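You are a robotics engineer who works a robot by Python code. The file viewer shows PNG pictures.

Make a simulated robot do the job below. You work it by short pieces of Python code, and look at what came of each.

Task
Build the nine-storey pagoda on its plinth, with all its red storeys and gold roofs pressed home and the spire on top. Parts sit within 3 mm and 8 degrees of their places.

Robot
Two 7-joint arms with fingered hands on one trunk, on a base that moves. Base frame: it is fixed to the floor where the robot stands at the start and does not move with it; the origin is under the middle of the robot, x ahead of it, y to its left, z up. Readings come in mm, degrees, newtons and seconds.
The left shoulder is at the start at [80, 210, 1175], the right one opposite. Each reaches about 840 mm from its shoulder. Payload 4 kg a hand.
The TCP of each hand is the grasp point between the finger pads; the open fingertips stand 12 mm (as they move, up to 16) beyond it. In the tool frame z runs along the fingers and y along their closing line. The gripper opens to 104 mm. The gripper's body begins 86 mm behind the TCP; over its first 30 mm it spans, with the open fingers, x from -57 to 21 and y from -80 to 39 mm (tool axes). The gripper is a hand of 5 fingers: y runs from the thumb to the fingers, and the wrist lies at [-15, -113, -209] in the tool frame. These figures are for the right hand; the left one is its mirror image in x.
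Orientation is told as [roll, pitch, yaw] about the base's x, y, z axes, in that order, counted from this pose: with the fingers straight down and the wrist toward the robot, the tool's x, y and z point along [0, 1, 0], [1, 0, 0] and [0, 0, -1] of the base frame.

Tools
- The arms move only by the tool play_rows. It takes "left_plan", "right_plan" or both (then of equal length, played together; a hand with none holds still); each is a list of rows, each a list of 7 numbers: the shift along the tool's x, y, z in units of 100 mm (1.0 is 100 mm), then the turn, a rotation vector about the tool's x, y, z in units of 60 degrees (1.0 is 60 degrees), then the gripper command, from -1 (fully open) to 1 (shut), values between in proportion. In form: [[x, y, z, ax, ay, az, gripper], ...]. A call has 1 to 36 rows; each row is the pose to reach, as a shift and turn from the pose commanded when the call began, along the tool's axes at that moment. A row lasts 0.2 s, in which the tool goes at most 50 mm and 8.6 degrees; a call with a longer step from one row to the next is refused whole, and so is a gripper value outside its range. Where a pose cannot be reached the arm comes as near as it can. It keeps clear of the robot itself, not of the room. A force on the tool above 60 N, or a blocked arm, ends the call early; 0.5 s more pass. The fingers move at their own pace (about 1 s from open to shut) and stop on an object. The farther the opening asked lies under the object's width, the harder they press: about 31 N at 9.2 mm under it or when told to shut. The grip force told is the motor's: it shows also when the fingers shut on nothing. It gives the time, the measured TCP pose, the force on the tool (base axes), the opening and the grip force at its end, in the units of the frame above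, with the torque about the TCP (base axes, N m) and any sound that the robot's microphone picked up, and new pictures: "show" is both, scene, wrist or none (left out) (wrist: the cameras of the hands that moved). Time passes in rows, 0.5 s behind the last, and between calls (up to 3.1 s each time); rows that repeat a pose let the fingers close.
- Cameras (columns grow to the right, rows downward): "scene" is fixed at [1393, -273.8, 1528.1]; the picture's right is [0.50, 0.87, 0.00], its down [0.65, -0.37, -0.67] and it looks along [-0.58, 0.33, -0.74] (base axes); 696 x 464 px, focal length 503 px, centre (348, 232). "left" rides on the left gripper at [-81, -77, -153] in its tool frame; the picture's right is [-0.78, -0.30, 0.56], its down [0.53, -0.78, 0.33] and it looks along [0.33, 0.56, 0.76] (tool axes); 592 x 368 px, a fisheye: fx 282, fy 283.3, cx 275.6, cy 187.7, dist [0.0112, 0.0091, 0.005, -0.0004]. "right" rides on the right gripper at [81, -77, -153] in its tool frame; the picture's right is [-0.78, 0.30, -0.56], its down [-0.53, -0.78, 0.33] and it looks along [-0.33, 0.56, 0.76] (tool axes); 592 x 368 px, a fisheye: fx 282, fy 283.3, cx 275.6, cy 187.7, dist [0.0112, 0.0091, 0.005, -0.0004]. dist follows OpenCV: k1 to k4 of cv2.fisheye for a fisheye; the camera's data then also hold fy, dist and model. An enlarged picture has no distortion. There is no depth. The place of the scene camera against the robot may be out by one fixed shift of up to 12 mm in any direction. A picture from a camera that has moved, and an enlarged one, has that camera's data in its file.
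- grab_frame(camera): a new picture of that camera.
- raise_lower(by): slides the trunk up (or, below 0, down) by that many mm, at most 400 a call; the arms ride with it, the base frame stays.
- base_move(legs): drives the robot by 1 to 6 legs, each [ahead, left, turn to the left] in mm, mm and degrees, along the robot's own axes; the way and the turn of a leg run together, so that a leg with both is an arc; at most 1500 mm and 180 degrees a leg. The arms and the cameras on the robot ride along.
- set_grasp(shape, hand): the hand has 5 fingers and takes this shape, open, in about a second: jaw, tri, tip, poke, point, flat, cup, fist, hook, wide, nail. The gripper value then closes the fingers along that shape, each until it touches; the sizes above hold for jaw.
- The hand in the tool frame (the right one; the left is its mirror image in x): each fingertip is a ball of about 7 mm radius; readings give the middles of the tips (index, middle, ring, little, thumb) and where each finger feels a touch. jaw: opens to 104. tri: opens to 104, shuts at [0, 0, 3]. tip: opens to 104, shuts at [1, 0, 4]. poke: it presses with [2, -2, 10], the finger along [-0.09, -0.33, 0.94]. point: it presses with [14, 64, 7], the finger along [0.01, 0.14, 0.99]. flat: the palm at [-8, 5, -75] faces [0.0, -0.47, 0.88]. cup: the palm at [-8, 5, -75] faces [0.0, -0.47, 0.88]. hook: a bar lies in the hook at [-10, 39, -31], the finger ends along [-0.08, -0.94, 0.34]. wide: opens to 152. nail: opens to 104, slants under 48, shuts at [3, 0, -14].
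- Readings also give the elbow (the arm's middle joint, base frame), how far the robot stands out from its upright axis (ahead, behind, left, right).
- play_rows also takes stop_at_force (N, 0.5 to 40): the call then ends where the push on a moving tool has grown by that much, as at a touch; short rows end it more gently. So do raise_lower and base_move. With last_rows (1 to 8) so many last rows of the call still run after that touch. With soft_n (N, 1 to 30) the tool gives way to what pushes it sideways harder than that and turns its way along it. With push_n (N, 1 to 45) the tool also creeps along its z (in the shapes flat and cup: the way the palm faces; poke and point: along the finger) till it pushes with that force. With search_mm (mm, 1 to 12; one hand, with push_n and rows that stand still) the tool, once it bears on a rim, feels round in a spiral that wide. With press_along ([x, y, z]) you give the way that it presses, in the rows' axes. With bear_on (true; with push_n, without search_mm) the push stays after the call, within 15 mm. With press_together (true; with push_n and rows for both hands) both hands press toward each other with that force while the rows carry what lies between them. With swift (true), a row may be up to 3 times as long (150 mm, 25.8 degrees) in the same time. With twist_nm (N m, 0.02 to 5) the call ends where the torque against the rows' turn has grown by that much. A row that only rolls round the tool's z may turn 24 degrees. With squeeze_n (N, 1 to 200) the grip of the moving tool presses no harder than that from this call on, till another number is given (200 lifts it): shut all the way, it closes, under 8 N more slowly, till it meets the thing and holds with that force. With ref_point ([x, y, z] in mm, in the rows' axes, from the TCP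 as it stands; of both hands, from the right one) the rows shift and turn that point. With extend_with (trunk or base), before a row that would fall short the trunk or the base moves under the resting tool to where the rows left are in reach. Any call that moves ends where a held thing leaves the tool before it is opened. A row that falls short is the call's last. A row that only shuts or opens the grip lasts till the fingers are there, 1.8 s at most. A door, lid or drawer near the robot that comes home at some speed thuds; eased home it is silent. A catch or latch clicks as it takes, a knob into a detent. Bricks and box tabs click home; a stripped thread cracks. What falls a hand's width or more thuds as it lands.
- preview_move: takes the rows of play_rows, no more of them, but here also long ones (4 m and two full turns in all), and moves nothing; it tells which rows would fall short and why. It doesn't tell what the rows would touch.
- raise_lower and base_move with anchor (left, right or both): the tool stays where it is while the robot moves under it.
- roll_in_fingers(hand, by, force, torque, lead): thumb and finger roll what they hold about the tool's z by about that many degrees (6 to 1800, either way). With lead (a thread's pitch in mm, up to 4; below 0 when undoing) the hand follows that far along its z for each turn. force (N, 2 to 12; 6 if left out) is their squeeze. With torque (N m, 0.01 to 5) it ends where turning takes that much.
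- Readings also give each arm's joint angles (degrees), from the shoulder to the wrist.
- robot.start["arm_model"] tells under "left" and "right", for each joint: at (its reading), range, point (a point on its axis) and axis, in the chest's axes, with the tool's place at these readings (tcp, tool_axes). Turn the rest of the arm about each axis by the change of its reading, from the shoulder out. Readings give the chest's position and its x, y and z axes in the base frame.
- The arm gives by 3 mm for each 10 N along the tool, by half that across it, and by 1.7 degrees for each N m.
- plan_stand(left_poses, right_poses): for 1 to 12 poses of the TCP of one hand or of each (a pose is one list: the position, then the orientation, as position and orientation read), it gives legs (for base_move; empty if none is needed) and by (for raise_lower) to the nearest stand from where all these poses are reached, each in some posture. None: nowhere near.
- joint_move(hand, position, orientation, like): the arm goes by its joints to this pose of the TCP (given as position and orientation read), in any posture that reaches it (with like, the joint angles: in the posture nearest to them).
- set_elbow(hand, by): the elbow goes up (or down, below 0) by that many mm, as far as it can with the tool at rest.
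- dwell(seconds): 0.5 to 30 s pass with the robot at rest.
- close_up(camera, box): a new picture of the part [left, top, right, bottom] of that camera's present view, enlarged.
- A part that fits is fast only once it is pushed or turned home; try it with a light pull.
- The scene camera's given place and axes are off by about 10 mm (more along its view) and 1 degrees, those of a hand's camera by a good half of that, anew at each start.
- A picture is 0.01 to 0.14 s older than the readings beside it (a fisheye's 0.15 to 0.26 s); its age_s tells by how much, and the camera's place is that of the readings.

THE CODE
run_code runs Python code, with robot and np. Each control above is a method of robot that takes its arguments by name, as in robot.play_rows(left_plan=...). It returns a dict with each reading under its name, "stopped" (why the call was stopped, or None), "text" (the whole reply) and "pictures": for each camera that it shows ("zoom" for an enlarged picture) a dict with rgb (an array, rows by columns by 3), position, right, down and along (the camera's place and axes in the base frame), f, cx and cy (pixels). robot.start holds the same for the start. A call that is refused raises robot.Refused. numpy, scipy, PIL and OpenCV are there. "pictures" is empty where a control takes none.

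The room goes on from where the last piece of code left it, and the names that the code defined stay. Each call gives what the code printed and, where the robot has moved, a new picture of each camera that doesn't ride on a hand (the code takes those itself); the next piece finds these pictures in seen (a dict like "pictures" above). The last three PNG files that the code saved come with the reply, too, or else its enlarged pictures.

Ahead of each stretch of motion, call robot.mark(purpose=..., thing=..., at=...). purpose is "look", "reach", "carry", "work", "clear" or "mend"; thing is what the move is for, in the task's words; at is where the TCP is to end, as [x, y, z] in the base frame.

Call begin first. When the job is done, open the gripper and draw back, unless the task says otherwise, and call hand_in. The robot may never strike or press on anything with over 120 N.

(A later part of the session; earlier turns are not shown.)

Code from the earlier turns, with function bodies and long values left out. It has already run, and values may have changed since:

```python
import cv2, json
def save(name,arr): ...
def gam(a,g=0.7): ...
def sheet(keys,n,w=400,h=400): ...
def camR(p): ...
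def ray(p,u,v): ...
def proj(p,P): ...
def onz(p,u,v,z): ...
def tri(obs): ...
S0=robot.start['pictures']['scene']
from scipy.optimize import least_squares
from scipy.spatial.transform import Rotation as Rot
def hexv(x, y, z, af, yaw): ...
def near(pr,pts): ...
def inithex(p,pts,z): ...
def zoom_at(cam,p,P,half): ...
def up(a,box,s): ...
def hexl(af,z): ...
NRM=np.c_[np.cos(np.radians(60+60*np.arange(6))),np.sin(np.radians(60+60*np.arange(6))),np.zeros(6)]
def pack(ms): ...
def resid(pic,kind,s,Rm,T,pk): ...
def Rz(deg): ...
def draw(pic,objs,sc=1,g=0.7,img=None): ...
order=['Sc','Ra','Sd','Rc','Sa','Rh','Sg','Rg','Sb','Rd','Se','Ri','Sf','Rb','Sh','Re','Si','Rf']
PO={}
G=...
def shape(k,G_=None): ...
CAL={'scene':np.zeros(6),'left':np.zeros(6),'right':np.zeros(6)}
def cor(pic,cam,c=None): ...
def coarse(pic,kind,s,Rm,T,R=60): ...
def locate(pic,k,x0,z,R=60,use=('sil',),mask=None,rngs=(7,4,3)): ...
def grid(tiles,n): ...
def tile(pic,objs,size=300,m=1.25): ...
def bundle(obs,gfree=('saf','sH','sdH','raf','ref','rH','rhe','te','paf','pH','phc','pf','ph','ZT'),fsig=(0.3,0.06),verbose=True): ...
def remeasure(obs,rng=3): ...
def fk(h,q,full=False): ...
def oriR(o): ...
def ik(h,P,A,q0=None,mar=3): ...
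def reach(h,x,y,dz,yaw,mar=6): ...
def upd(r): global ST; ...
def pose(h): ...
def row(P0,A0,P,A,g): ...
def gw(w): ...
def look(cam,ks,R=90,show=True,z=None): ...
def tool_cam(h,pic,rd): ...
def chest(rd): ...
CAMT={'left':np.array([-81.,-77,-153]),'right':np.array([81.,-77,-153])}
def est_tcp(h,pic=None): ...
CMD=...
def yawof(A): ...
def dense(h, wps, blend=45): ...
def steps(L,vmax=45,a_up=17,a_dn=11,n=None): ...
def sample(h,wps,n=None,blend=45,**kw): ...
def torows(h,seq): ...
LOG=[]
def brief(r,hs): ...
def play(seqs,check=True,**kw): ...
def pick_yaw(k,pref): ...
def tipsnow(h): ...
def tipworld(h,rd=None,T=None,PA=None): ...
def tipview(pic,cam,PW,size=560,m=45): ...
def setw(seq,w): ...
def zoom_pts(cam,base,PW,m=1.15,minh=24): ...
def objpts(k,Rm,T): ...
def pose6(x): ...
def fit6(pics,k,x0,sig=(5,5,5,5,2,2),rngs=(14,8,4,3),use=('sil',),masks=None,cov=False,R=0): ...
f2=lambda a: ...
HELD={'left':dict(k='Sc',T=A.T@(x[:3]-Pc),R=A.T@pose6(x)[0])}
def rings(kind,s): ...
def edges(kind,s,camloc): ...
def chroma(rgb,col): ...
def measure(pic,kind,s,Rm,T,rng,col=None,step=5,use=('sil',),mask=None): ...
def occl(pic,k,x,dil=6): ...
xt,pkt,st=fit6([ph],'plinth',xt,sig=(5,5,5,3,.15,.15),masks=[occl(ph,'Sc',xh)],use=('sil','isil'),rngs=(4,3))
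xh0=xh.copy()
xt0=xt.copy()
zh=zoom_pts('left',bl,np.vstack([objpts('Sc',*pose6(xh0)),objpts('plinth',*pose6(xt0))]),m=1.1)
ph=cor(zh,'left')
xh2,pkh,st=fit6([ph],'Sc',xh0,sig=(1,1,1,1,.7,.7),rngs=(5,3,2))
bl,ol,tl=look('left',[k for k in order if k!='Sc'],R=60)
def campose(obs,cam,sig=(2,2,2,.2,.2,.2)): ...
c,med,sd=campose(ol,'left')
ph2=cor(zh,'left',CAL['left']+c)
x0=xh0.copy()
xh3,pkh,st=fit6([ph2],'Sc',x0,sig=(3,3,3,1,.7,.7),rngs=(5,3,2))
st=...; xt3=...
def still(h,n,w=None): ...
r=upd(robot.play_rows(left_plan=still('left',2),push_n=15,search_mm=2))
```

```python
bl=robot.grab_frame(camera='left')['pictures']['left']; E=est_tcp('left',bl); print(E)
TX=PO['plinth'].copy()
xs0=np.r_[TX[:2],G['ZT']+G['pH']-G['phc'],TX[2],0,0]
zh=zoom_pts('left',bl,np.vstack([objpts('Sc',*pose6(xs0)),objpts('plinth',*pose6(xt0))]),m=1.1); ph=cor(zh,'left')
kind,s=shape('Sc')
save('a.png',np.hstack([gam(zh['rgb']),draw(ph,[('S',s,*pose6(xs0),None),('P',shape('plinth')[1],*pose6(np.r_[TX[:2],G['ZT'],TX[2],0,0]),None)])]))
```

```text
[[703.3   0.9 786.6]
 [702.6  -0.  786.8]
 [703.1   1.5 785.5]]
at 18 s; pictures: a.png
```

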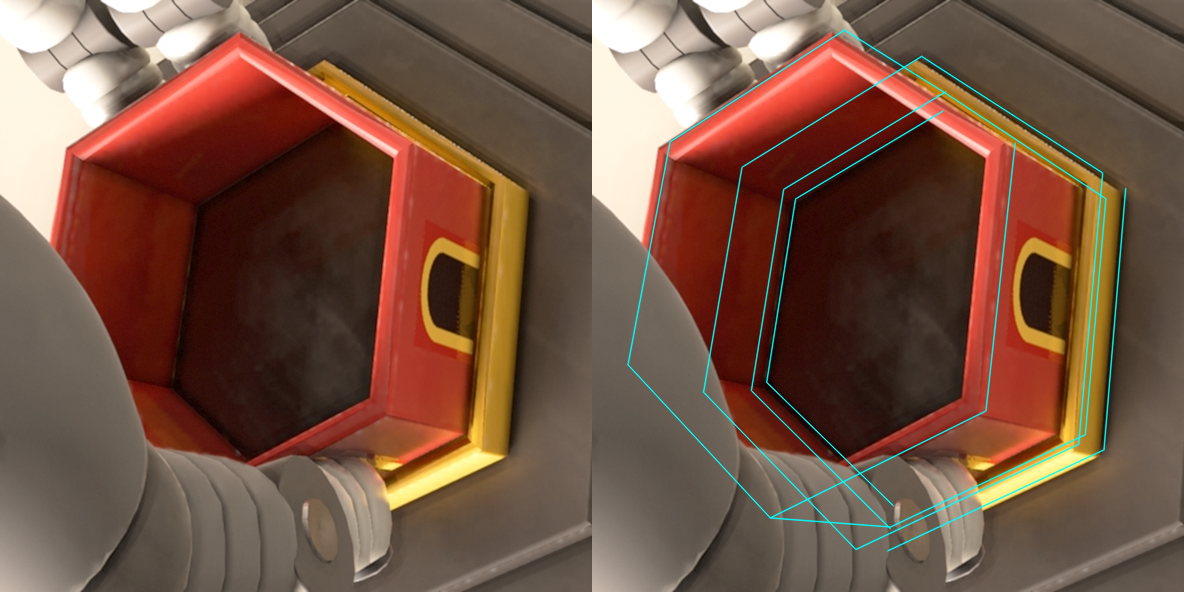

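```python
def resync(h,pic=None):
    pic=pic or robot.grab_frame(camera=h)['pictures'][h]
    E=est_tcp(h,pic); CMD[h][0]=E.T@np.array([.35,.25,.4]); CMD[h][1]=pose(h)[1]; return E
resync('left',bl)
def release(h,w,thing):
    robot.mark(purpose='clear',thing=thing,at=CMD[h][0].tolist())
    r=upd(robot.play_rows(**{h+'_plan':still(h,1,w)})); CMD[h][2]=w; brief(r,[h]); return r
release('left',76,'largest red storey')
OFF={'left':np.array([-0.6,-2.5]),'right':np.array([-0.6,-2.5])}
P,A,_=CMD['left']; k='Ra'; yw=pick_yaw(k,30); hov=np.r_[PO[k][:2]+OFF['left'],768]; print(yw,hov)
seq=sample('left',[([P[0],P[1],845],oriR([0,0,yawof(A)]),0),([hov[0],hov[1],825],yw,0),(hov,yw,0)],a_dn=9)
seq=[(p,a,76 if i<4 else 69) for i,(p,a,_) in enumerate(seq)]
robot.mark(purpose='reach',thing='largest gold roof',at=[hov[0],hov[1],750])
r=play({'left':seq})
```

```text
t 20.6 stopped None []
  left [703.1, 0.5, 786.5] [0.0, 1.0, 9.6] cmd [703.1   0.9 786.2] F [-0.6, 0.1, 0.0] T [0.03, 0.01, -0.01] w 75.9 gf 0.2 tips [[-8.5, 44.8, 3.6], [8.7, 45.3, 4.2], [0.0, -45.3, 3.0]] q [-11.4, -9.9, -27.9, 117.6, -9.6, -72.9, 7.6] elb [314.0, -13.2, 884.5]
  | left_mean force: [-0.18, 0.1, 0.72]
  | right_mean force: [0.1, 0.05, 0.07]
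  | left joints allow a turn about the tool's z of: [230.0, -60.0]
15.00883982872169 [443.5 246.6 768. ]
t 23.9 stopped None []
  left [442.4, 245.4, 766.6] [-0.2, 0.2, 15.1] cmd [443.5 246.6 768. ] F [0.0, 0.7, 0.2] T [0.0, -0.02, 0.0] w 71.3 gf 0.1 tips [[-8.5, 40.1, 4.2], [9.0, 40.6, 3.8], [0.2, -42.8, 3.0]] q [19.6, -9.2, 38.9, 111.9, 42.7, -96.5, -74.0] elb [356.0, -52.4, 883.1]
  | left joints allow a turn about the tool's z of: [20.0, -40.0]
at 24 s; pictures: scene
```

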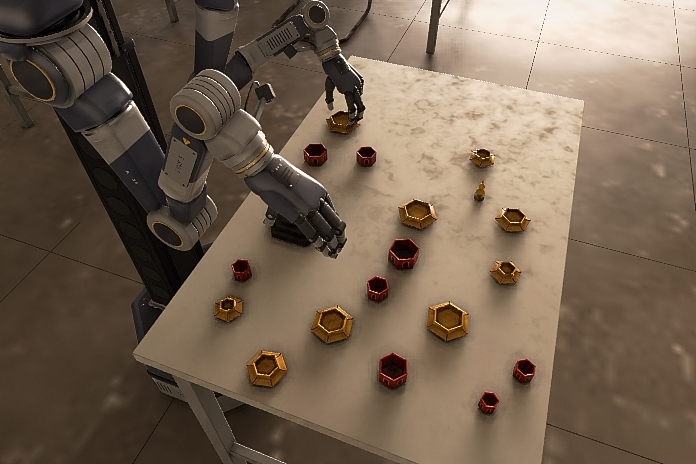

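```python
print(tipsnow('left'))
bl,ol,tl=look('left',['Ra','Sa','Sb'],R=60); print(est_tcp('left',bl))
PW=tipworld('left',T=tipsnow('left'),PA=CMD['left'][:2])[[0,1,4]]
xr=np.r_[PO['Ra'][:2],G['ZT'],PO['Ra'][2],0,0]
zh=zoom_pts('left',bl,np.vstack([objpts('Ra',*pose6(xr)),PW]),m=1.2); zs=zoom_pts('scene',S0,np.vstack([objpts('Ra',*pose6(xr)),PW]))
save('a.png',gam(zh['rgb'])); save('b.png',gam(zs['rgb']))
```

```text
[[ -8.5  40.7   5. ]
 [  9.   41.2   5. ]
 [ 25.1  -7.2 -54. ]
 [ 36.8  -8.3 -61. ]
 [  0.5 -42.8   5. ]]
left Ra [-0.4 -0.5  0.1] (109, 0.2)
left Sa [-0.4 -0.3 -0.2] (202, 0.55)
left Sb [-0.5 -0.4  0.1] (212, 0.66)
[[442.4 245.4 766.6]
 [441.3 245.6 767.1]
 [441.8 246.1 765.1]]
at 24 s; pictures: scene, a.png, b.png
```

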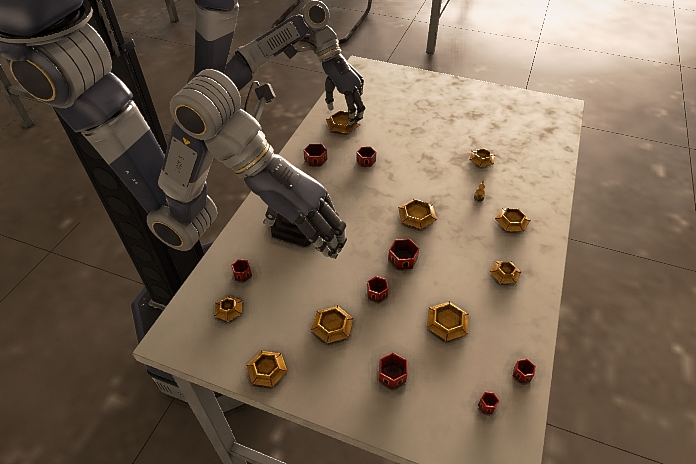

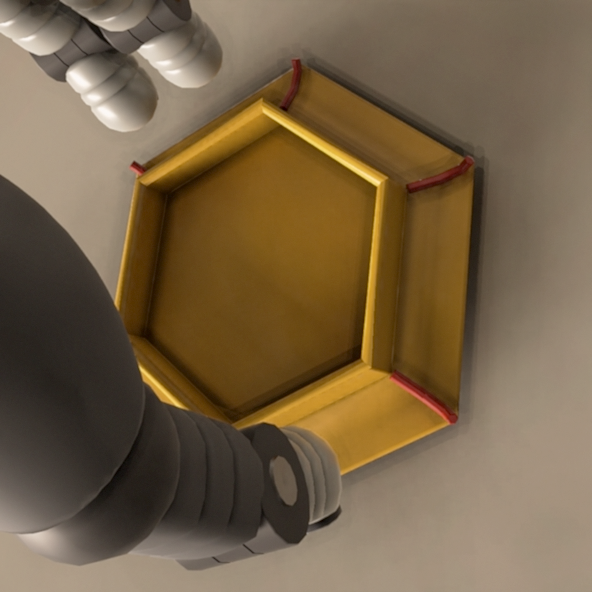

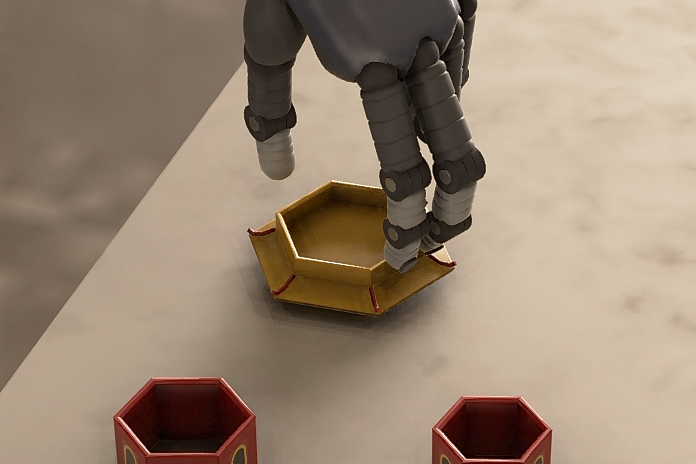

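```python
c,med,sd=campose(ol,'left'); print(f2(c),med)
ph=cor(zh,'left',CAL['left']+c); ps=cor(zs,'scene'); A=CMD['left'][1]; C0=np.r_[PO['Ra'][:2],G['ZT']]
for nm,a,b,t in (('index',(188,55),(401,253),[-8.5,40.4,4.2]),('thumb',(301,472),(277,163),[0.3,-42.8,3])):
    Pt,e=tri([(ph,*a),(ps,*b)]); print(nm,Pt,e,'rel to roof base in tool axes',f2(A.T@(Pt-C0)),'-> TCP in map',f2(Pt-A@np.array(t)))
for nm,a,t in (('index',(188,55),[-8.5,40.4,4.2]),('middle',(122,97),[9,40.9,3.8])):
    for z_ in (763,760,757,754): print(nm,z_,f2(A.T@(onz(ph,*a,z_)-C0)))
```

```text
[-0.72, -0.37, 0.05, 0.04, -0.06, -0.05] 0.3020556499888406
index [486.5 250.5 758. ] [0.1, 0.1] rel to roof base in tool axes [-9.61, 41.32, -31.61] -> TCP in map [445.28, 248.29, 762.19]
thumb [403.1 235.1 758.7] [0.4, 0.4] rel to roof base in tool axes [-2.98, -43.2, -32.29] -> TCP in map [444.56, 245.86, 761.66]
index 763 [-11.71, 37.62, -36.63]
index 760 [-10.4, 39.87, -33.63]
index 757 [-9.08, 42.12, -30.63]
index 754 [-7.76, 44.38, -27.63]
middle 763 [5.65, 38.11, -36.63]
middle 760 [7.3, 40.37, -33.63]
middle 757 [8.95, 42.63, -30.63]
middle 754 [10.61, 44.89, -27.63]
at 24 s; pictures: none, as the robot has not moved
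```

```python
P,A,w=CMD['left']; tgt=P+[0,0,-16]
seq=[(P+[0,0,-d_],A,w) for d_ in (5,10,14,16,16)]+[(tgt,A,0)]
r=play({'left':seq},stop_at_force=4,squeeze_n=20)
```

```text
t 26.3 stopped None []
  left [443.6, 245.9, 751.1] [-0.2, 0.0, 15.2] cmd [443.5 246.6 752. ] F [0.7, -0.1, 2.2] T [0.05, -0.08, 0.01] w 59.9 gf 0.0 tips [[-9.1, 33.5, 3.7], [8.9, 30.7, 5.2], [0.2, -42.8, 3.0]] q [19.4, -10.6, 38.0, 109.8, 43.2, -93.1, -75.1] elb [351.8, -58.8, 883.2]
  | left_mean force: [0.4, 0.15, 1.01]
  | left_touch: [-, [8.3, 29.4, 13.0], -, -, [0.3, -36.6, 3.2]]
  | right_mean force: [0.15, 0.06, 0.16]
  | left joints allow a turn about the tool's z of: [30.0, -30.0]
at 26 s; pictures: scene
```

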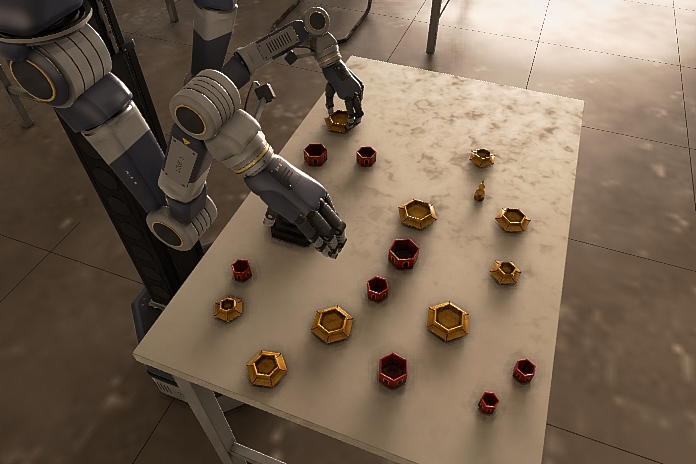

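```python
bl=robot.grab_frame(camera='left')['pictures']['left']; print(est_tcp('left',bl))
PW=tipworld('left',T=tipsnow('left'),PA=CMD['left'][:2])[[0,1,4]]
zh=zoom_pts('left',bl,np.vstack([objpts('Ra',*pose6(xr)),PW]),m=1.15); zs=zoom_pts('scene',S0,np.vstack([objpts('Ra',*pose6(xr)),PW]))
ph=cor(zh,'left'); ps=cor(zs,'scene')
x,pks,st=fit6([ph],'Ra',xr,rngs=(14,8,4,3)); print(f2(x),st,f2(xr))
x2,pks2,st=fit6([ph,ps],'Ra',x,rngs=(6,4,3)); print(f2(x2),st)
save('a.png',np.hstack([tile(ph,[('R',shape('Ra')[1],*pose6(x),pks[0])],700),tile(ps,[('R',shape('Ra')[1],*pose6(x2),None)],700,m=1.3)]))
```

```text
[[443.6 245.9 751.1]
 [442.7 245.4 752.7]
 [444.7 246.9 749.7]]
[440.56, 247.85, 726.77, 15.92, -0.85, 0.88] {'n': [126], 'med': [0.1], 'sd': [0.2, 0.21, 0.46, 0.25, 0.36, 0.47]} [444.1, 249.13, 726.37, 15.01, 0.0, 0.0]
[440.29, 247.56, 727.26, 16.12, -1.22, 1.18] {'n': [128, 55], 'med': [0.28, 0.96], 'sd': [0.12, 0.13, 0.23, 0.25, 0.31, 0.36]}
at 26 s; pictures: scene, a.png
```

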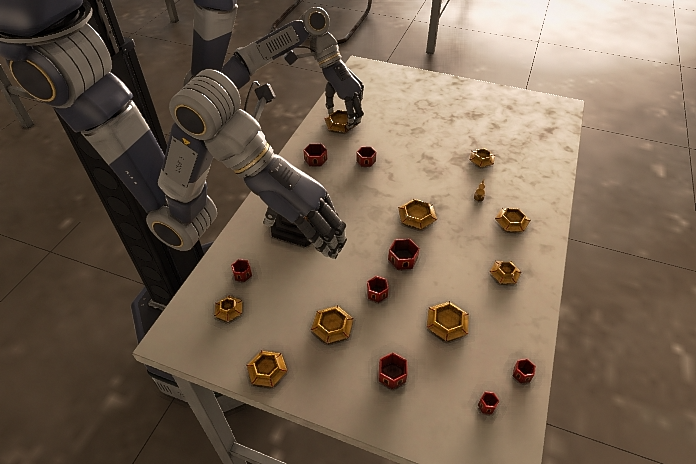

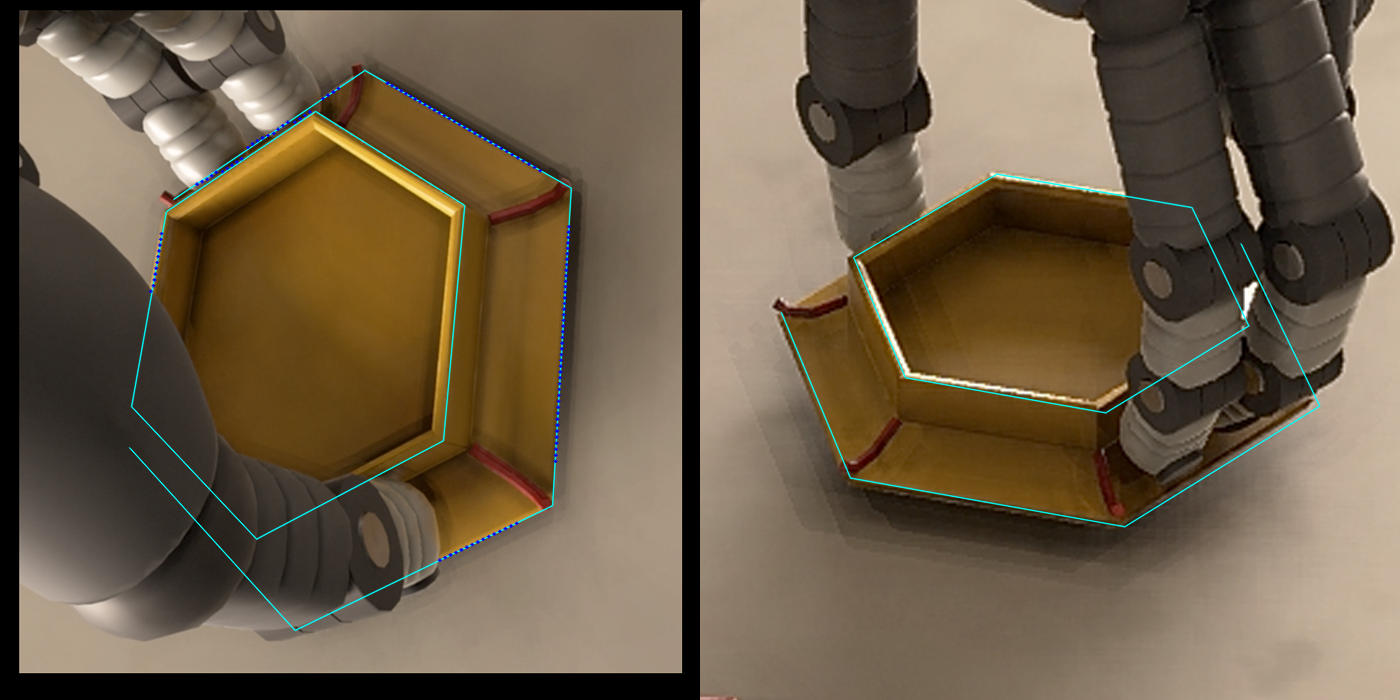

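```python
print(tipsnow('left')); print(LOG[-1])
```

```text
[[ -8.6  33.4   5. ]
 [  9.9  30.1   6. ]
 [ 25.1  -7.2 -54. ]
 [ 36.8  -8.3 -61. ]
 [  0.5 -42.8   5. ]]
time: 26.3
left_position: [443.6, 245.9, 751.1]
left_orientation: [-0.2, 0.0, 15.2]
left_wrist_force: [0.7, -0.1, 2.2]
left_mean force: [0.4, 0.15, 1.01]
left_torque: [0.05, -0.08, 0.01]
left_grip_width: 59.9
left_gripper_force: 0.0
left_shape: tri
left_fingertips: [[-9.1, 33.5, 3.7], [8.9, 30.7, 5.2], [25.1, -7.1, -54.9], [36.8, -8.6, -61.8], [0.2, -42.8, 3.0]]
left_touch: [-, [8.3, 29.4, 13.0], -, -, [0.3, -36.6, 3.2]]
left_joint angles: [19.4, -10.6, 38.0, 109.8, 43.2, -93.1, -75.1]
left_elbow: [351.8, -58.8, 883.2]
right_position: [921.4, -90.0, 960.4]
right_orientation: [0.1, 0.0, 39.4]
right_wrist_force: [-0.2, -0.5, -0.2]
right_mean force: [0.15, 0.06, 0.16]
right_torque: [-0.01, -0.02, 0.0]
right_grip_width: 103.7
right_gripper_force: 0.1
right_shape: jaw
right_fingertips: [[5.9, 58.7, 3.2], [-10.9, 59.0, 3.6], [-27.3, 57.9, 0.0], [-42.6, 57.2, -19.5], [-0.3, -59.7, 2.2]]
right_joint angles: [-0.8, 26.6, 5.4, 124.9, 0.5, -114.5, -4.4]
right_elbow: [729.8, -237.8, 899.1]
left joints allow a turn about the tool's z of: [30.0, -30.0]
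trunk travel left (down, up): [-550.0, 290.0]
robot x, y, heading: [448.8, -202.0, 39.7]
stands out: [513.0, 270.0, 469.0, 276.0]
chest position: [451.7, -203.5, 1174.7]
chest axes: [[0.7717, 0.636, -0.0015], [-0.636, 0.7717, 0.0], [0.0011, 0.0009, 1.0]]
at 26 s; pictures: scene
```

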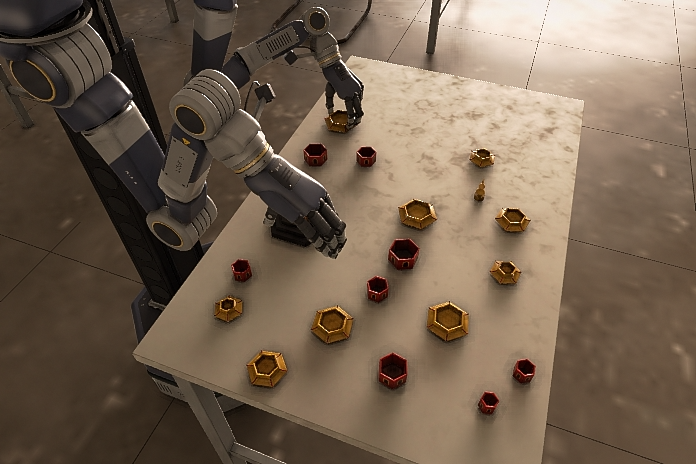

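```python
P,A,w=CMD['left']; tgt=P+[0,0,1.5]+A@np.array([0,-2,0])
robot.mark(purpose='reach',thing='largest gold roof',at=tgt.tolist())
r=play({'left':[(tgt,A,0)]*3})
```

```text
t 27.4 stopped None []
  left [440.6, 245.6, 751.9] [-0.2, 0.1, 15.0] cmd [441.6 246.1 753.5] F [-0.4, -0.4, 0.5] T [0.01, 0.02, -0.01] w 55.5 gf 19.5 tips [[-7.6, 26.6, 4.6], [9.7, 26.6, 3.9], [-1.4, -42.3, 4.2]] q [19.6, -10.5, 38.4, 110.0, 43.2, -93.8, -75.4] elb [353.8, -57.2, 883.2]
  | left_mean force: [-0.22, -0.1, 0.8]
  | left_touch: [[-8.0, 22.6, 4.1], [8.4, 22.6, 6.1], -, -, [-0.8, -37.7, 4.0]]
  | right_mean force: [0.0, 0.08, 0.27]
  | left joints allow a turn about the tool's z of: [20.0, -30.0]
at 27 s; pictures: scene
```

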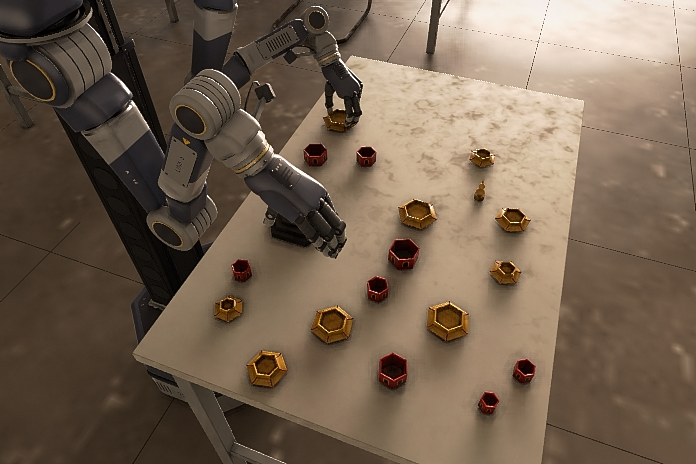

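```python
def inhand(h,k,x0=None,R=0,scene=False,name='a.png',rngs=(14,8,4,3)):
    b=robot.grab_frame(camera=h)['pictures'][h]; A=CMD[h][1]; Pc=b['position']-A@CAMT[h]
    x0=np.r_[PO[k][:2],G['ZT'],PO[k][2],0,0] if x0 is None else x0
    z=zoom_pts(h,b,objpts(k,*pose6(x0)),m=1.3); p=cor(z,h)
    x,pks,st=fit6([p],k,x0,sig=(6,6,1.5,6,1.5,1.5),rngs=rngs,R=R); print('in hand',k,f2(x),st,'moved',f2(x-x0))
    Rm,T=pose6(x); HELD[h]=dict(k=k,T=A.T@(T-Pc),R=A.T@Rm); print(' tool T',f2(HELD[h]['T']),'Pc-CMD',f2(Pc-CMD[h][0]))
    kind,s=shape(k); ims=[tile(p,[(kind,s,Rm,T,pks[0])],600,m=1.3)]
    if scene:
        zs=zoom_pts('scene',S0,objpts(k,Rm,T)); ims.append(tile(cor(zs,'scene'),[(kind,s,Rm,T,None)],600,m=1.5))
    save(name,np.hstack(ims)); return x
x=inhand('left','Ra',x0=np.r_[438,247,G['ZT']+.5,16,0,0],scene=True)
```

```text
in hand Ra [435.37, 245.01, 727.21, 16.52, -1.09, 1.23] {'n': [105], 'med': [0.11], 'sd': [0.24, 0.24, 0.53, 0.29, 0.42, 0.67]} moved [-2.63, -1.99, 0.33, 0.52, -1.09, 1.23]
 tool T [1.27, -6.52, 24.59] Pc-CMD [0.43, -0.63, -1.7]
at 27 s; pictures: a.png
```

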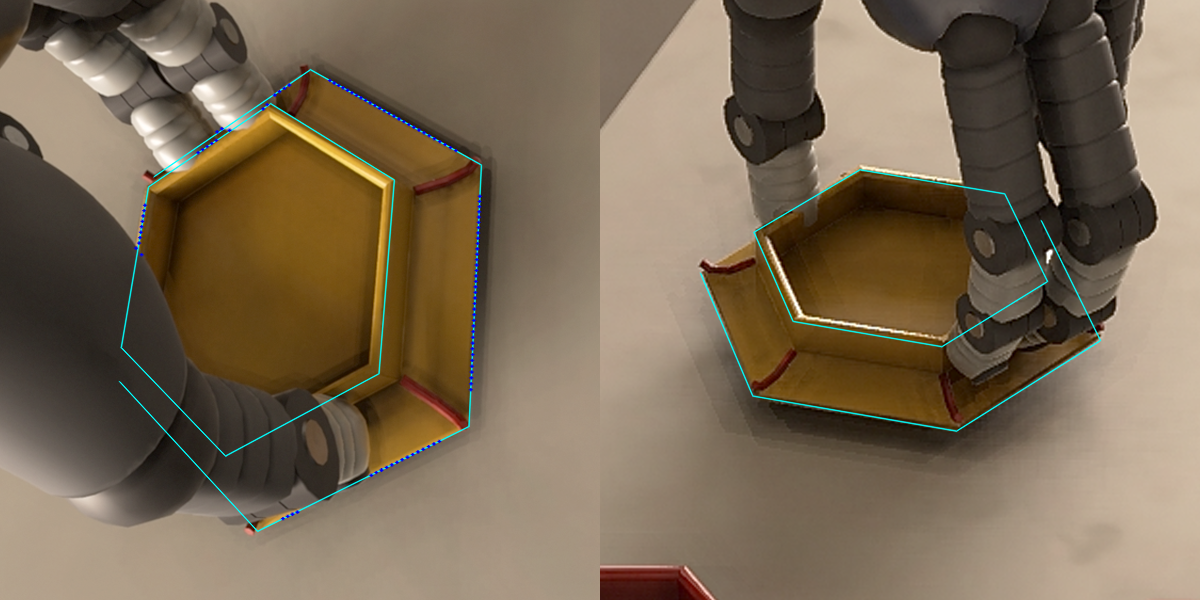

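```python
MAP={k:np.r_[PO[k][:2],G['ZT'],PO[k][2],0,0] for k in order+['plinth']}
MAP['plinth'][:2]=[702.2,0.4]; TX=np.array([702.2,0.4,8.9])
MAP['Sc']=np.r_[TX[:2],G['ZT']+G['pH']-G['phc'],TX[2],0,0]
TOWER=['plinth','Sc']; ON=[k for k in order if k not in('Sc','Ra')]
def topz(): k=TOWER[-1]; return MAP[k][2]+shape(k)[1]['H']
def hover_pose(h,gap,pref):
    Hd=HELD[h]; Rp=Hd['R']
    A=oriR([0,0,pref]); Rm=A@Rp; ya=np.degrees(np.arctan2(Rm[1,0]-Rm[0,1],Rm[0,0]+Rm[1,1]))
    yw=pref+((TX[2]-ya+30)%60-30); At=oriR([0,0,yw])
    return np.r_[TX[:2],topz()+gap]-At@Hd['T'],At
def carry(h,thing,gap=14,pref=None,lift=None,via=(),other=None):
    pref=pref if pref is not None else (9 if h=='left' else 69)
    hov,At=hover_pose(h,gap,pref); P,A,w=CMD[h]; zc=hov[2]+16
    lift=lift or zc
    wps=[([P[0],P[1],lift],A,0)]+[(v,At,0) for v in via]+[([hov[0],hov[1],zc],At,0),(hov,At,0)]
    print('hover',hov,yawof(At)); robot.mark(purpose='carry',thing=thing,at=(hov-[0,0,gap+7]).tolist())
    seqs={h:setw(sample(h,wps,a_dn=8),0)}
    if other: seqs.update(other(len(seqs[h])))
    return play(seqs)
r=carry('left','largest gold roof')
```

```text
hover [708.8  -0.  827.7] 7.392983560456423
t 30.7 stopped None []
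  left [708.8, -0.4, 825.8] [0.2, 0.1, 7.7] cmd [708.8  -0.  827.7] F [-0.8, -1.0, -0.9] T [0.0, -0.01, 0.02] w 52.4 gf 19.7 tips [[-7.6, 26.6, 4.6], [9.2, 26.1, 3.5], [-0.8, -41.8, 3.2]] q [-16.5, -4.1, -24.8, 122.0, -7.3, -81.6, 7.5] elb [336.8, 1.7, 875.9]
  | left_touch: [[-7.4, 22.6, 4.2], [9.0, 20.9, 5.2], -, -, [0.3, -36.9, 3.2]]
  | left joints allow a turn about the tool's z of: [230.0, -60.0]
at 31 s; pictures: scene
```

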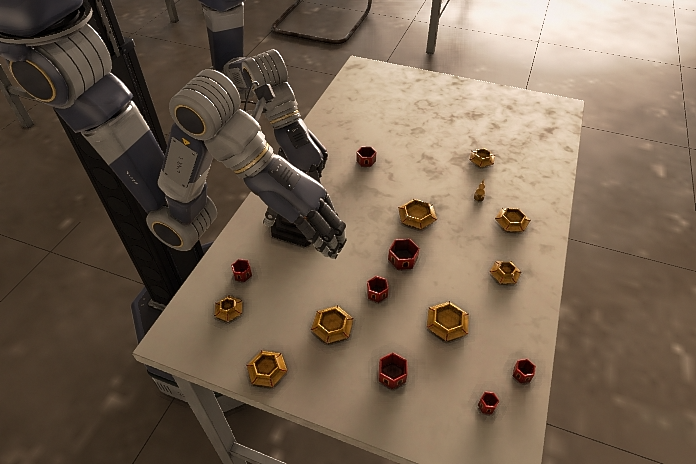

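```python
def zoom_obj(cam,base,k,x=None,m=1.25):
    PW=objpts(k,*pose6(MAP[k] if x is None else x)); p=cor(base,cam); H,W=base['rgb'].shape[:2]
    c=(PW-p['position'])@camR(p).T
    if c[:,2].min()<0.35*np.linalg.norm(c,axis=1).max(): return None
    uv=proj(p,PW); cc=uv.mean(0)
    if not(8<cc[0]<W-8 and 8<cc[1]<H-8): return None
    return zoom_pts(cam,base,PW,m=m)
def maskfor(p,k,extra):
    m=np.zeros(p['rgb'].shape[:2],np.uint8); d=np.linalg.norm(MAP[k][:3]-p['position'])
    for k2,x2 in extra+([(t,MAP[t]) for t in TOWER[TOWER.index(k)+1:]] if k in TOWER else [(t,MAP[t]) for t in TOWER if np.linalg.norm(MAP[t][:3]-p['position'])<d]):
        PW=objpts(k2,*pose6(x2))
        if ((PW-p['position'])@p['along']).min()>20: m|=occl(p,k2,x2)
    return m
def localize(cam,base,extra=(),ks=None,sig=(1.2,1.2,1.5,.12,.12,.12),rngs=(12,6,3,3),c0=None):
    ks=ks if ks is not None else ON+TOWER[-3:]; zs={}
    for k in ks:
        z=zoom_obj(cam,base,k)
        if z is not None: zs[k]=z
    c=np.zeros(6) if c0 is None else np.array(c0,float); sig=np.array(sig)
    for rng in rngs:
        obs=[]
        for k,z in zs.items():
            p=cor(z,cam,CAL[cam]+c); ex=[(k2,np.r_[x2[:3]+p['position']-cor(z,cam)['position'],x2[3:]]) for k2,x2 in extra]
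            pk=pack(measure(p,*shape(k),*pose6(MAP[k]),rng,mask=maskfor(p,k,ex)))
            if sum(len(q) for e,q in pk)>=12: obs.append((k,z,pk))
        if not obs: return c,[],zs
        def one(o,c): return resid(cor(o[1],cam,CAL[cam]+c),*shape(o[0]),*pose6(MAP[o[0]]),o[2])/max(1,o[1]['f']/1500)
        f=lambda c: np.concatenate([one(o,c) for o in obs])
        for it in range(3):
            w=0.3/np.sqrt(1+(f(c)/max(0.8,rng/(2.*(it+1))))**2); r=least_squares(lambda c:np.r_[f(c)*w,c/sig],c); c=r.x
    print('cam corr',f2(c),'sd',f2(np.sqrt(np.diag(np.linalg.inv(r.jac.T@r.jac)))[:3]),[(o[0],len(one(o,c)),round(float(np.median(np.abs(one(o,c)))),1)) for o in obs])
    return c,obs,zs
def x6(Rm,T):
    z=Rm[:,2]; t=np.array([-z[1],z[0],0.]); R2=Rot.from_rotvec(-t).as_matrix()@Rm
    return np.r_[T,np.degrees(np.arctan2(R2[1,0],R2[0,0])),np.degrees(t[:2])]
AL={}
def align(h,scene=True,rngs=(10,6,3,3)):
    Hd=HELD[h]; k=Hd['k']; b=robot.grab_frame(camera=h)['pictures'][h]; A=CMD[h][1]; Pc=b['position']-A@CAMT[h]
    x0=x6(A@Hd['R'],Pc+A@Hd['T']); kind,s=shape(k)
    z=zoom_pts(h,b,np.vstack([objpts(k,*pose6(x0))]+[objpts(t,*pose6(MAP[t])) for t in TOWER[-2:]]),m=1.12); p=cor(z,h)
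    x,pks,st=fit6([p],k,x0,sig=(1.5,1.5,.7,2,1.2,1.2),rngs=rngs,use=('sil','isil')); print('held',f2(x),st,'slip',f2(x-x0))
    c,obs,zs=localize(h,b,extra=[(k,x)])
    p2=cor(z,h,CAL[h]+c); Rm,T=pose6(x); Rc=camR(p2).T@camR(p); x2=x6(Rc@Rm,p2['position']+Rc@(T-p['position']))
    d=np.r_[TX[:2]-x2[:2],x2[2]-topz(),(TX[2]-x2[3]+30)%60-30]; print('by map: dx,dy,gap,dyaw',f2(d),'tilt',f2(x2[4:]),'Pc-CMD',f2(Pc-CMD[h][0]))
    ims=[cv2.resize(draw(p2,[(kind,s,*pose6(x2),pks[0])]+[(*shape(t),*pose6(MAP[t]),None) for t in TOWER[-2:]],sc=2),(800,800),interpolation=cv2.INTER_AREA)]
    zsn=zoom_pts('scene',S0,np.vstack([objpts(k,*pose6(x2)),objpts(TOWER[-1],*pose6(MAP[TOWER[-1]]))])); ps=cor(zsn,'scene')
    im=draw(ps,[(kind,s,*pose6(x2),None),(*shape(TOWER[-1]),*pose6(MAP[TOWER[-1]]),None)],sc=2); ims.append(cv2.resize(im[:,232:232+928],(800,800),interpolation=cv2.INTER_AREA))
    save('a.png',np.hstack(ims)); AL.update(h=h,d=d,x=x2,c=c,z=z,zs=zsn,b=b,obs=obs,p=p2); return d
d=align('left')
```

```text
held [701.47, 1.08, 801.34, 9.61, -0.51, 1.48] {'n': [102], 'med': [0.32], 'sd': [0.21, 0.19, 0.41, 0.32, 0.43, 0.49]} slip [-1.14, 2.32, 0.53, 0.71, 0.41, 0.11]
cam corr [-1.14, -1.34, 0.74, -0.14, 0.05, 0.01] sd [0.14, 0.18, 0.12] [('Rh', 118, 0.4), ('Sg', 148, 0.3), ('Rg', 150, 1.0), ('Se', 138, 0.2), ('Sf', 177, 0.2), ('Sh', 76, 0.2), ('Re', 28, 0.6), ('Si', 74, 0.3), ('Rf', 107, 0.9), ('plinth', 73, 0.2), ('Sc', 16, 1.2)]
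by map: dx,dy,gap,dyaw [-1.49, -1.3, 12.91, -0.65] tilt [-0.5, 1.35] Pc-CMD [0.41, -1.65, -2.29]
at 31 s; pictures: a.png
```

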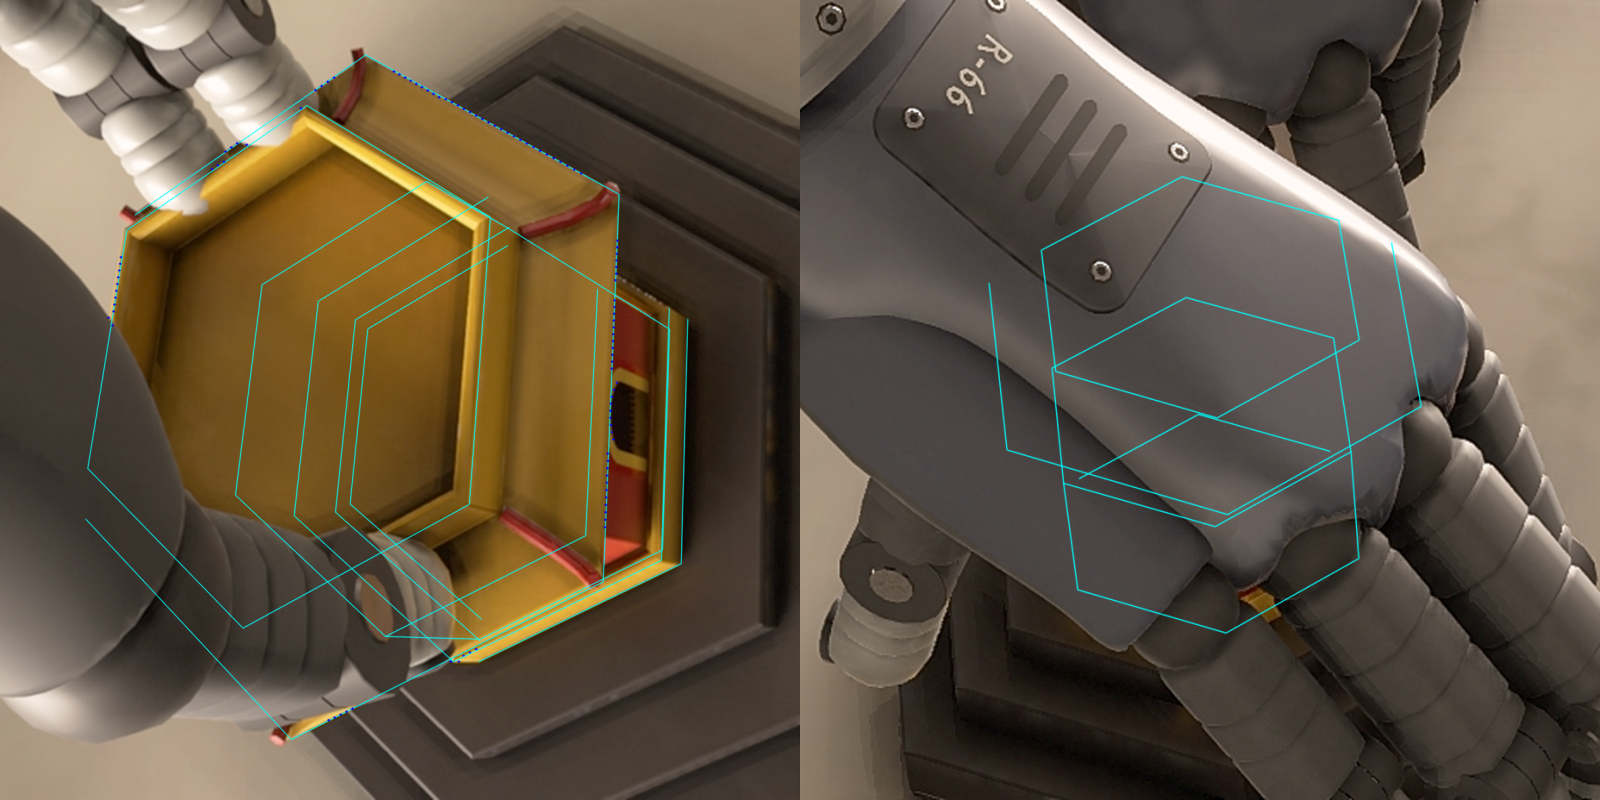

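```python
def insert(h,d,thing,tilt=0.5,stop=1.5,push=15,search=2):
    P,A,w=CMD[h]; x=AL['x']; Hd=HELD[h]
    Rd=Rot.from_rotvec(np.radians([-x[4]*tilt,-x[5]*tilt,d[3]])).as_matrix()
    C=P+A@Hd['T']; D=np.array([d[0],d[1],-(d[2]-stop)]); seq=[]
    for fl,fz in ((.55,.3),(1,.7),(1,.93),(1,1)):
        Ri=Rot.from_rotvec(Rot.from_matrix(Rd).as_rotvec()*fl).as_matrix()
        seq.append((C+D*[fl,fl,fz]+Ri@(P-C),Ri@A,0))
    robot.mark(purpose='carry',thing=thing,at=seq[-1][0].tolist())
    r=play({h:seq},stop_at_force=5)
    if r['stopped']: return r
    robot.mark(purpose='work',thing=thing,at=(seq[-1][0]-[0,0,stop+(6 if Hd['k'][0]=='R' else 9)]).tolist())
    z0=r[h+'_position'][2]
    r=upd(robot.play_rows(**{h+'_plan':still(h,1)},push_n=push,search_mm=search)); LOG.append(r['text']); brief(r,[h]); print('sank',round(z0-r[h+'_position'][2],1)); return r
r=insert('left',d,'largest gold roof')
```

```text
t 31.8 stopped None []
  left [708.2, -1.6, 814.8] [0.3, -0.6, 6.6] cmd [707.   -1.5 816.3] F [-0.3, 0.2, -1.2] T [0.06, 0.01, 0.03] w 52.5 gf 19.8 tips [[-7.6, 26.6, 4.6], [9.2, 26.1, 3.5], [0.7, -42.5, 3.0]] q [-16.3, -6.7, -24.2, 121.1, -7.1, -77.6, 5.6] elb [327.2, -2.8, 881.1]
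  | left_touch: [[-7.8, 23.9, 3.6], [8.7, 23.1, 5.1], -, -, [0.7, -37.3, 2.6]]
  | left joints allow a turn about the tool's z of: [240.0, -60.0]
t 36.1 stopped stopped in row 1 (left hand): it sank and bears again, or is held from two sides; the commanded pose is now the measured one [('heard', 'snap')]
  left [709.3, -1.5, 810.5] [-0.1, -1.1, 6.9] cmd [707.   -1.5 816.3] F [-1.0, -2.6, 2.0] T [0.04, -0.05, 0.02] w 52.8 gf 19.5 tips [[-8.3, 26.5, 3.1], [9.0, 24.5, 3.3], [0.8, -42.9, 3.2]] q [-16.1, -7.5, -23.9, 120.6, -7.1, -75.7, 5.5] elb [322.0, -9.2, 881.1]
  | left_mean force: [0.26, -0.52, 5.58]
  | left_touch: [[-8.2, 22.0, 2.2], [8.8, 21.8, 6.3], -, -, [0.0, -37.8, 2.8]]
  | right_mean force: [0.11, -0.07, 0.02]
  | left joints allow a turn about the tool's z of: [240.0, -60.0]
  | the left tool went since the first touch: [0.7, 0.2, -2.5]
  | heard: snap
  | stopped in row 1 (left hand): it sank and bears again, or is held from two sides; the commanded pose is now the measured one
sank 4.3
at 36 s; pictures: scene
```

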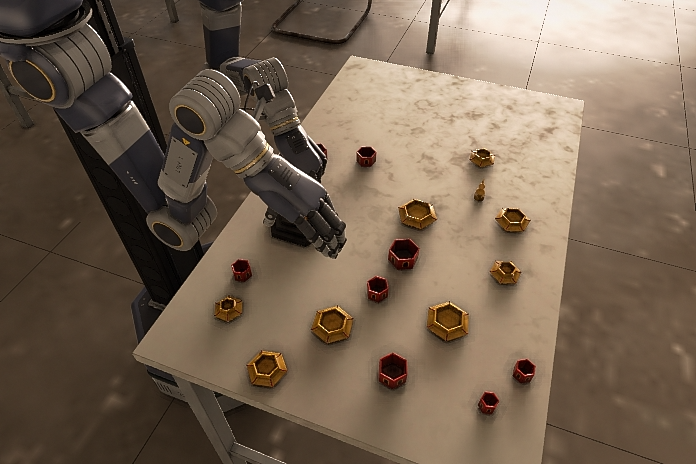

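```python
def seated(h,zguess):
    Hd=HELD[h]; k=Hd['k']; b=robot.grab_frame(camera=h)['pictures'][h]; E=resync(h,b); A=CMD[h][1]; Pc=b['position']-A@CAMT[h]; kind,s=shape(k)
    x0=x6(A@Hd['R'],Pc+A@Hd['T']); x0[4:]=0; x0[3]=TX[2]
    z=zoom_pts(h,b,np.vstack([objpts(k,*pose6(x0))]+[objpts(t,*pose6(MAP[t])) for t in TOWER[-2:]]),m=1.12); p=cor(z,h)
    x,pks,st=fit6([p],k,x0,sig=(2,2,2,1,.7,.7),rngs=(14,8,4,3))
    c,obs,zs=localize(h,b,extra=[(k,x)],sig=(1.5,1.5,2,.2,.2,.2))
    p2=cor(z,h,CAL[h]+c); Rm,T=pose6(x); Rc=camR(p2).T@camR(p); x2=x6(Rc@Rm,p2['position']+Rc@(T-p['position']))
    x3,pks,st3=fit6([p2],k,np.r_[TX[:2],x2[2],TX[2],0,0],sig=(.1,.1,3,.2,.1,.1),rngs=(6,4,3))
    print('seated free',f2(x2),st['med'],'| on axis z',round(x3[2],2),st3['med'],'depth',round(topz()-x3[2],2),'| TCP',f2(E.mean(0)))
    save('a.png',cv2.resize(draw(p2,[(kind,s,*pose6(x3),pks[0])],sc=2),(800,800),interpolation=cv2.INTER_AREA)); return x3
x3=seated('left',783)
```

```text
cam corr [-0.87, -0.46, 0.39, 0.04, -0.1, -0.07] sd [0.23, 0.18, 0.14] [('Rh', 117, 0.5), ('Sg', 148, 0.3), ('Rg', 149, 1.0), ('Se', 141, 0.2), ('Sf', 179, 0.2), ('Sh', 78, 0.3), ('Re', 27, 0.5), ('Si', 74, 0.3), ('Rf', 119, 0.9)]
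seated free [703.32, -0.1, 778.8, 10.05, 1.11, 0.11] [1.75] | on axis z 777.16 [2.5] depth 11.94 | TCP [708.49, -1.97, 810.43]
at 36 s; pictures: a.png
```

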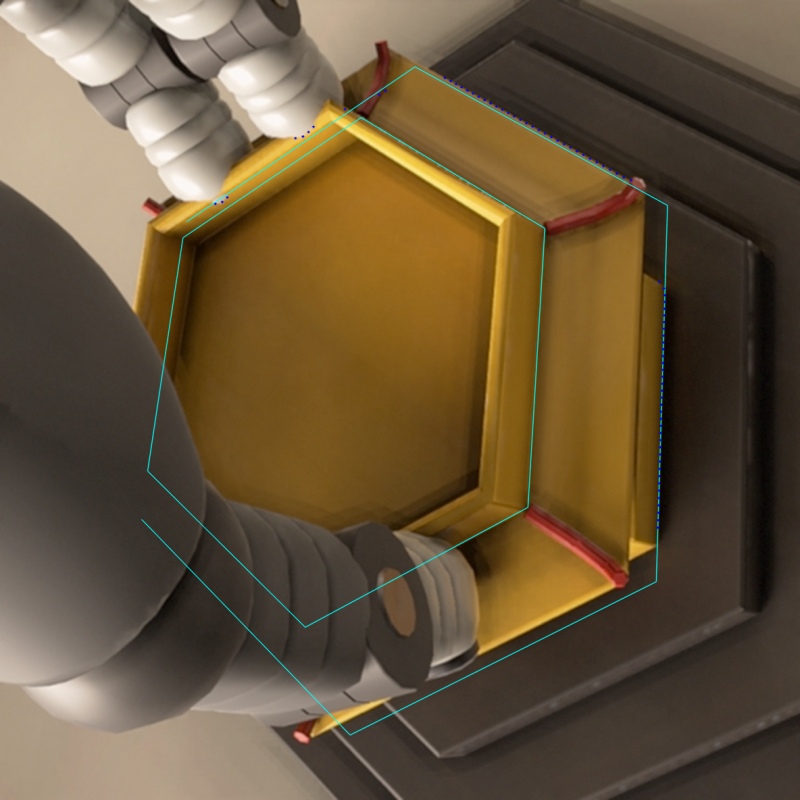

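```python
_rings1=rings
def rings(kind,s):
    r=_rings1(kind,s)
    if kind=='R': r['cb']=hexl(s['af'],G['rcb']); r['if']=hexl(s['af']-2*G['cw'],G['rif'])
    return r
G['rcb']=10.5; G['rif']=11.
_edges1=edges
def edges(kind,s,camloc):
    E=_edges1(kind,s,camloc)
    if kind=='R':
        rg=rings(kind,s)
        for i in range(6):
            j=(i+1)%6; f=(camloc-(rg['top'][i]+rg['top'][j])/2)@NRM[i]/np.linalg.norm(camloc)
            if f>0.1: E.append(('cb',i,'cb',j,.15,.85,'aux'))
            if f<-0.1: E.append(('if',i,'if',j,.15,.85,'aux'))
    return E
def gsearch(pic,k,x0,R=3.5,step=0.35,mask=None,zs=(0,)):
    kind,s=shape(k); Rm,T=pose6(x0); rg=rings(kind,s); im=pic['rgb'].astype(np.float32); H,W=im.shape[:2]
    im=cv2.GaussianBlur(np.log(im+25),(0,0),1.3); gx=cv2.Sobel(im,cv2.CV_32F,1,0)/8; gy=cv2.Sobel(im,cv2.CV_32F,0,1)/8
    P=[];N=[]
    for e in edges(kind,s,Rm.T@(pic['position']-T)):
        a=T+Rm@rg[e[0]][e[1]]; b=T+Rm@rg[e[2]][e[3]]; uv=proj(pic,np.array([a,b])); d=uv[1]-uv[0]; L=np.linalg.norm(d)
        for t in np.linspace(e[4],e[5],max(2,int(L/8))): P.append(a+(b-a)*t); N.append([d[1]/L,-d[0]/L])
    P=np.array(P);N=np.array(N); best=[]
    for dz in zs:
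      for dx in np.arange(-R,R+.01,step):
        for dy in np.arange(-R,R+.01,step):
            uv=proj(pic,P+[dx,dy,dz]).round().astype(int); ok=(uv[:,0]>=0)&(uv[:,0]<W)&(uv[:,1]>=0)&(uv[:,1]<H); u,v=uv[ok].T
            g=np.linalg.norm(gx[v,u]*N[ok,:1]+gy[v,u]*N[ok,1:],axis=1)-0.5*np.linalg.norm(gx[v,u]*N[ok,1:]-gy[v,u]*N[ok,:1],axis=1)
            best.append((np.clip(g,0,0.08).sum()/len(P),dx,dy,dz))
    best.sort(reverse=True); b=best[0]; sec=[q for q in best if np.hypot(q[1]-b[1],q[2]-b[2])>1.2]
    x=np.array(x0,float); x[:3]+=b[1:]; return x,(f2(b[1:]),round(b[0]/sec[0][0],2) if sec else None)
def fit_held(p,k,x0,sig=(1.5,1.5,.7,2,1.2,1.2),R=3.5):
    x1,info=gsearch(p,k,x0,R=R)
    x,pks,st=fit6([p],k,x1,sig=sig,rngs=(5,3,3),use=('sil','isil')); st['search']=info; return x,pks,st
def sethold(h,x,Pc):
    A=CMD[h][1]; Rm,T=pose6(x); HELD[h].update(T=A.T@(T-Pc),R=A.T@Rm)
def remap(x,p,p2):
    Rm,T=pose6(x); Rc=camR(p2).T@camR(p); return x6(Rc@Rm,p2['position']+Rc@(T-p['position']))
def align(h,scene=True):
    Hd=HELD[h]; k=Hd['k']; b=robot.grab_frame(camera=h)['pictures'][h]; A=CMD[h][1]; Pc=b['position']-A@CAMT[h]
    x0=x6(A@Hd['R'],Pc+A@Hd['T']); kind,s=shape(k)
    z=zoom_pts(h,b,np.vstack([objpts(k,*pose6(x0))]+[objpts(t,*pose6(MAP[t])) for t in TOWER[-2:]]),m=1.12); p=cor(z,h)
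    x,pks,st=fit_held(p,k,x0); print('held',f2(x),st,'slip',f2(x-x0)); sethold(h,x,Pc)
    c,obs,zs=localize(h,b,extra=[(k,x)])
    p2=cor(z,h,CAL[h]+c); x2=remap(x,p,p2)
    d=np.r_[TX[:2]-x2[:2],x2[2]-topz(),(TX[2]-x2[3]+30)%60-30]; print('by map: dx,dy,gap,dyaw',f2(d),'tilt',f2(x2[4:]),'Pc-CMD',f2(Pc-CMD[h][0]))
    ims=[cv2.resize(draw(p2,[(kind,s,*pose6(x2),pks[0])]+[(*shape(t),*pose6(MAP[t]),None) for t in TOWER[-2:]],sc=2),(800,800),interpolation=cv2.INTER_AREA)]
    zsn=zoom_pts('scene',S0,np.vstack([objpts(k,*pose6(x2)),objpts(TOWER[-1],*pose6(MAP[TOWER[-1]]))])); ps=cor(zsn,'scene')
    if scene:
        im=draw(ps,[(kind,s,*pose6(x2),None),(*shape(TOWER[-1]),*pose6(MAP[TOWER[-1]]),None)],sc=2); ims.append(cv2.resize(im[:,232:232+928],(800,800),interpolation=cv2.INTER_AREA))
    save('a.png',np.hstack(ims)); AL.update(h=h,d=d,x=x2,c=c,z=z,zs=zsn,b=b,obs=obs,p=p2); return d
def seated(h,show=True):
    Hd=HELD[h]; k=Hd['k']; b=robot.grab_frame(camera=h)['pictures'][h]; E=resync(h,b); A=CMD[h][1]; Pc=b['position']-A@CAMT[h]; kind,s=shape(k)
    x0=x6(A@Hd['R'],Pc+A@Hd['T']); x0[4:]=0; x0[3]=TX[2]
    z=zoom_pts(h,b,np.vstack([objpts(k,*pose6(x0))]+[objpts(t,*pose6(MAP[t])) for t in TOWER[-2:]]),m=1.12); p=cor(z,h)
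    c,obs,zs=localize(h,b,extra=[(k,x0)],sig=(1.5,1.5,2,.2,.2,.2))
    p2=cor(z,h,CAL[h]+c); x1=np.r_[TX[:2],remap(x0,p,p2)[2],TX[2],0,0]
    x1,info=gsearch(p2,k,x1,R=0,zs=np.arange(-4,4.1,.25))
    x3,pks,st3=fit6([p2],k,x1,sig=(.1,.1,3,.2,.1,.1),rngs=(4,3)); x2,_,st=fit6([p2],k,x3,sig=(2,2,2,1,.7,.7),rngs=(4,3))
    print('seated free',f2(x2),st['med'],'| on axis z',round(x3[2],2),st3['med'],'depth',round(topz()-x3[2],2),'| TCP',f2(E.mean(0)))
    if show: save('a.png',cv2.resize(draw(p2,[(kind,s,*pose6(x3),pks[0])],sc=2),(800,800),interpolation=cv2.INTER_AREA))
    return x3
x3=seated('left')
```

```text
cam corr [-0.87, -0.46, 0.39, 0.04, -0.1, -0.07] sd [0.14, 0.18, 0.12] [('Rh', 117, 0.5), ('Sg', 148, 0.2), ('Rg', 149, 1.0), ('Se', 141, 0.2), ('Sf', 179, 0.2), ('Sh', 78, 0.3), ('Re', 27, 0.5), ('Si', 74, 0.3), ('Rf', 119, 0.9), ('plinth', 38, 0.0)]
seated free [702.19, 0.25, 785.61, 8.63, -0.2, 0.03] [0.13] | on axis z 785.44 [0.42] depth 3.65 | TCP [708.49, -1.97, 810.43]
at 36 s; pictures: a.png
```

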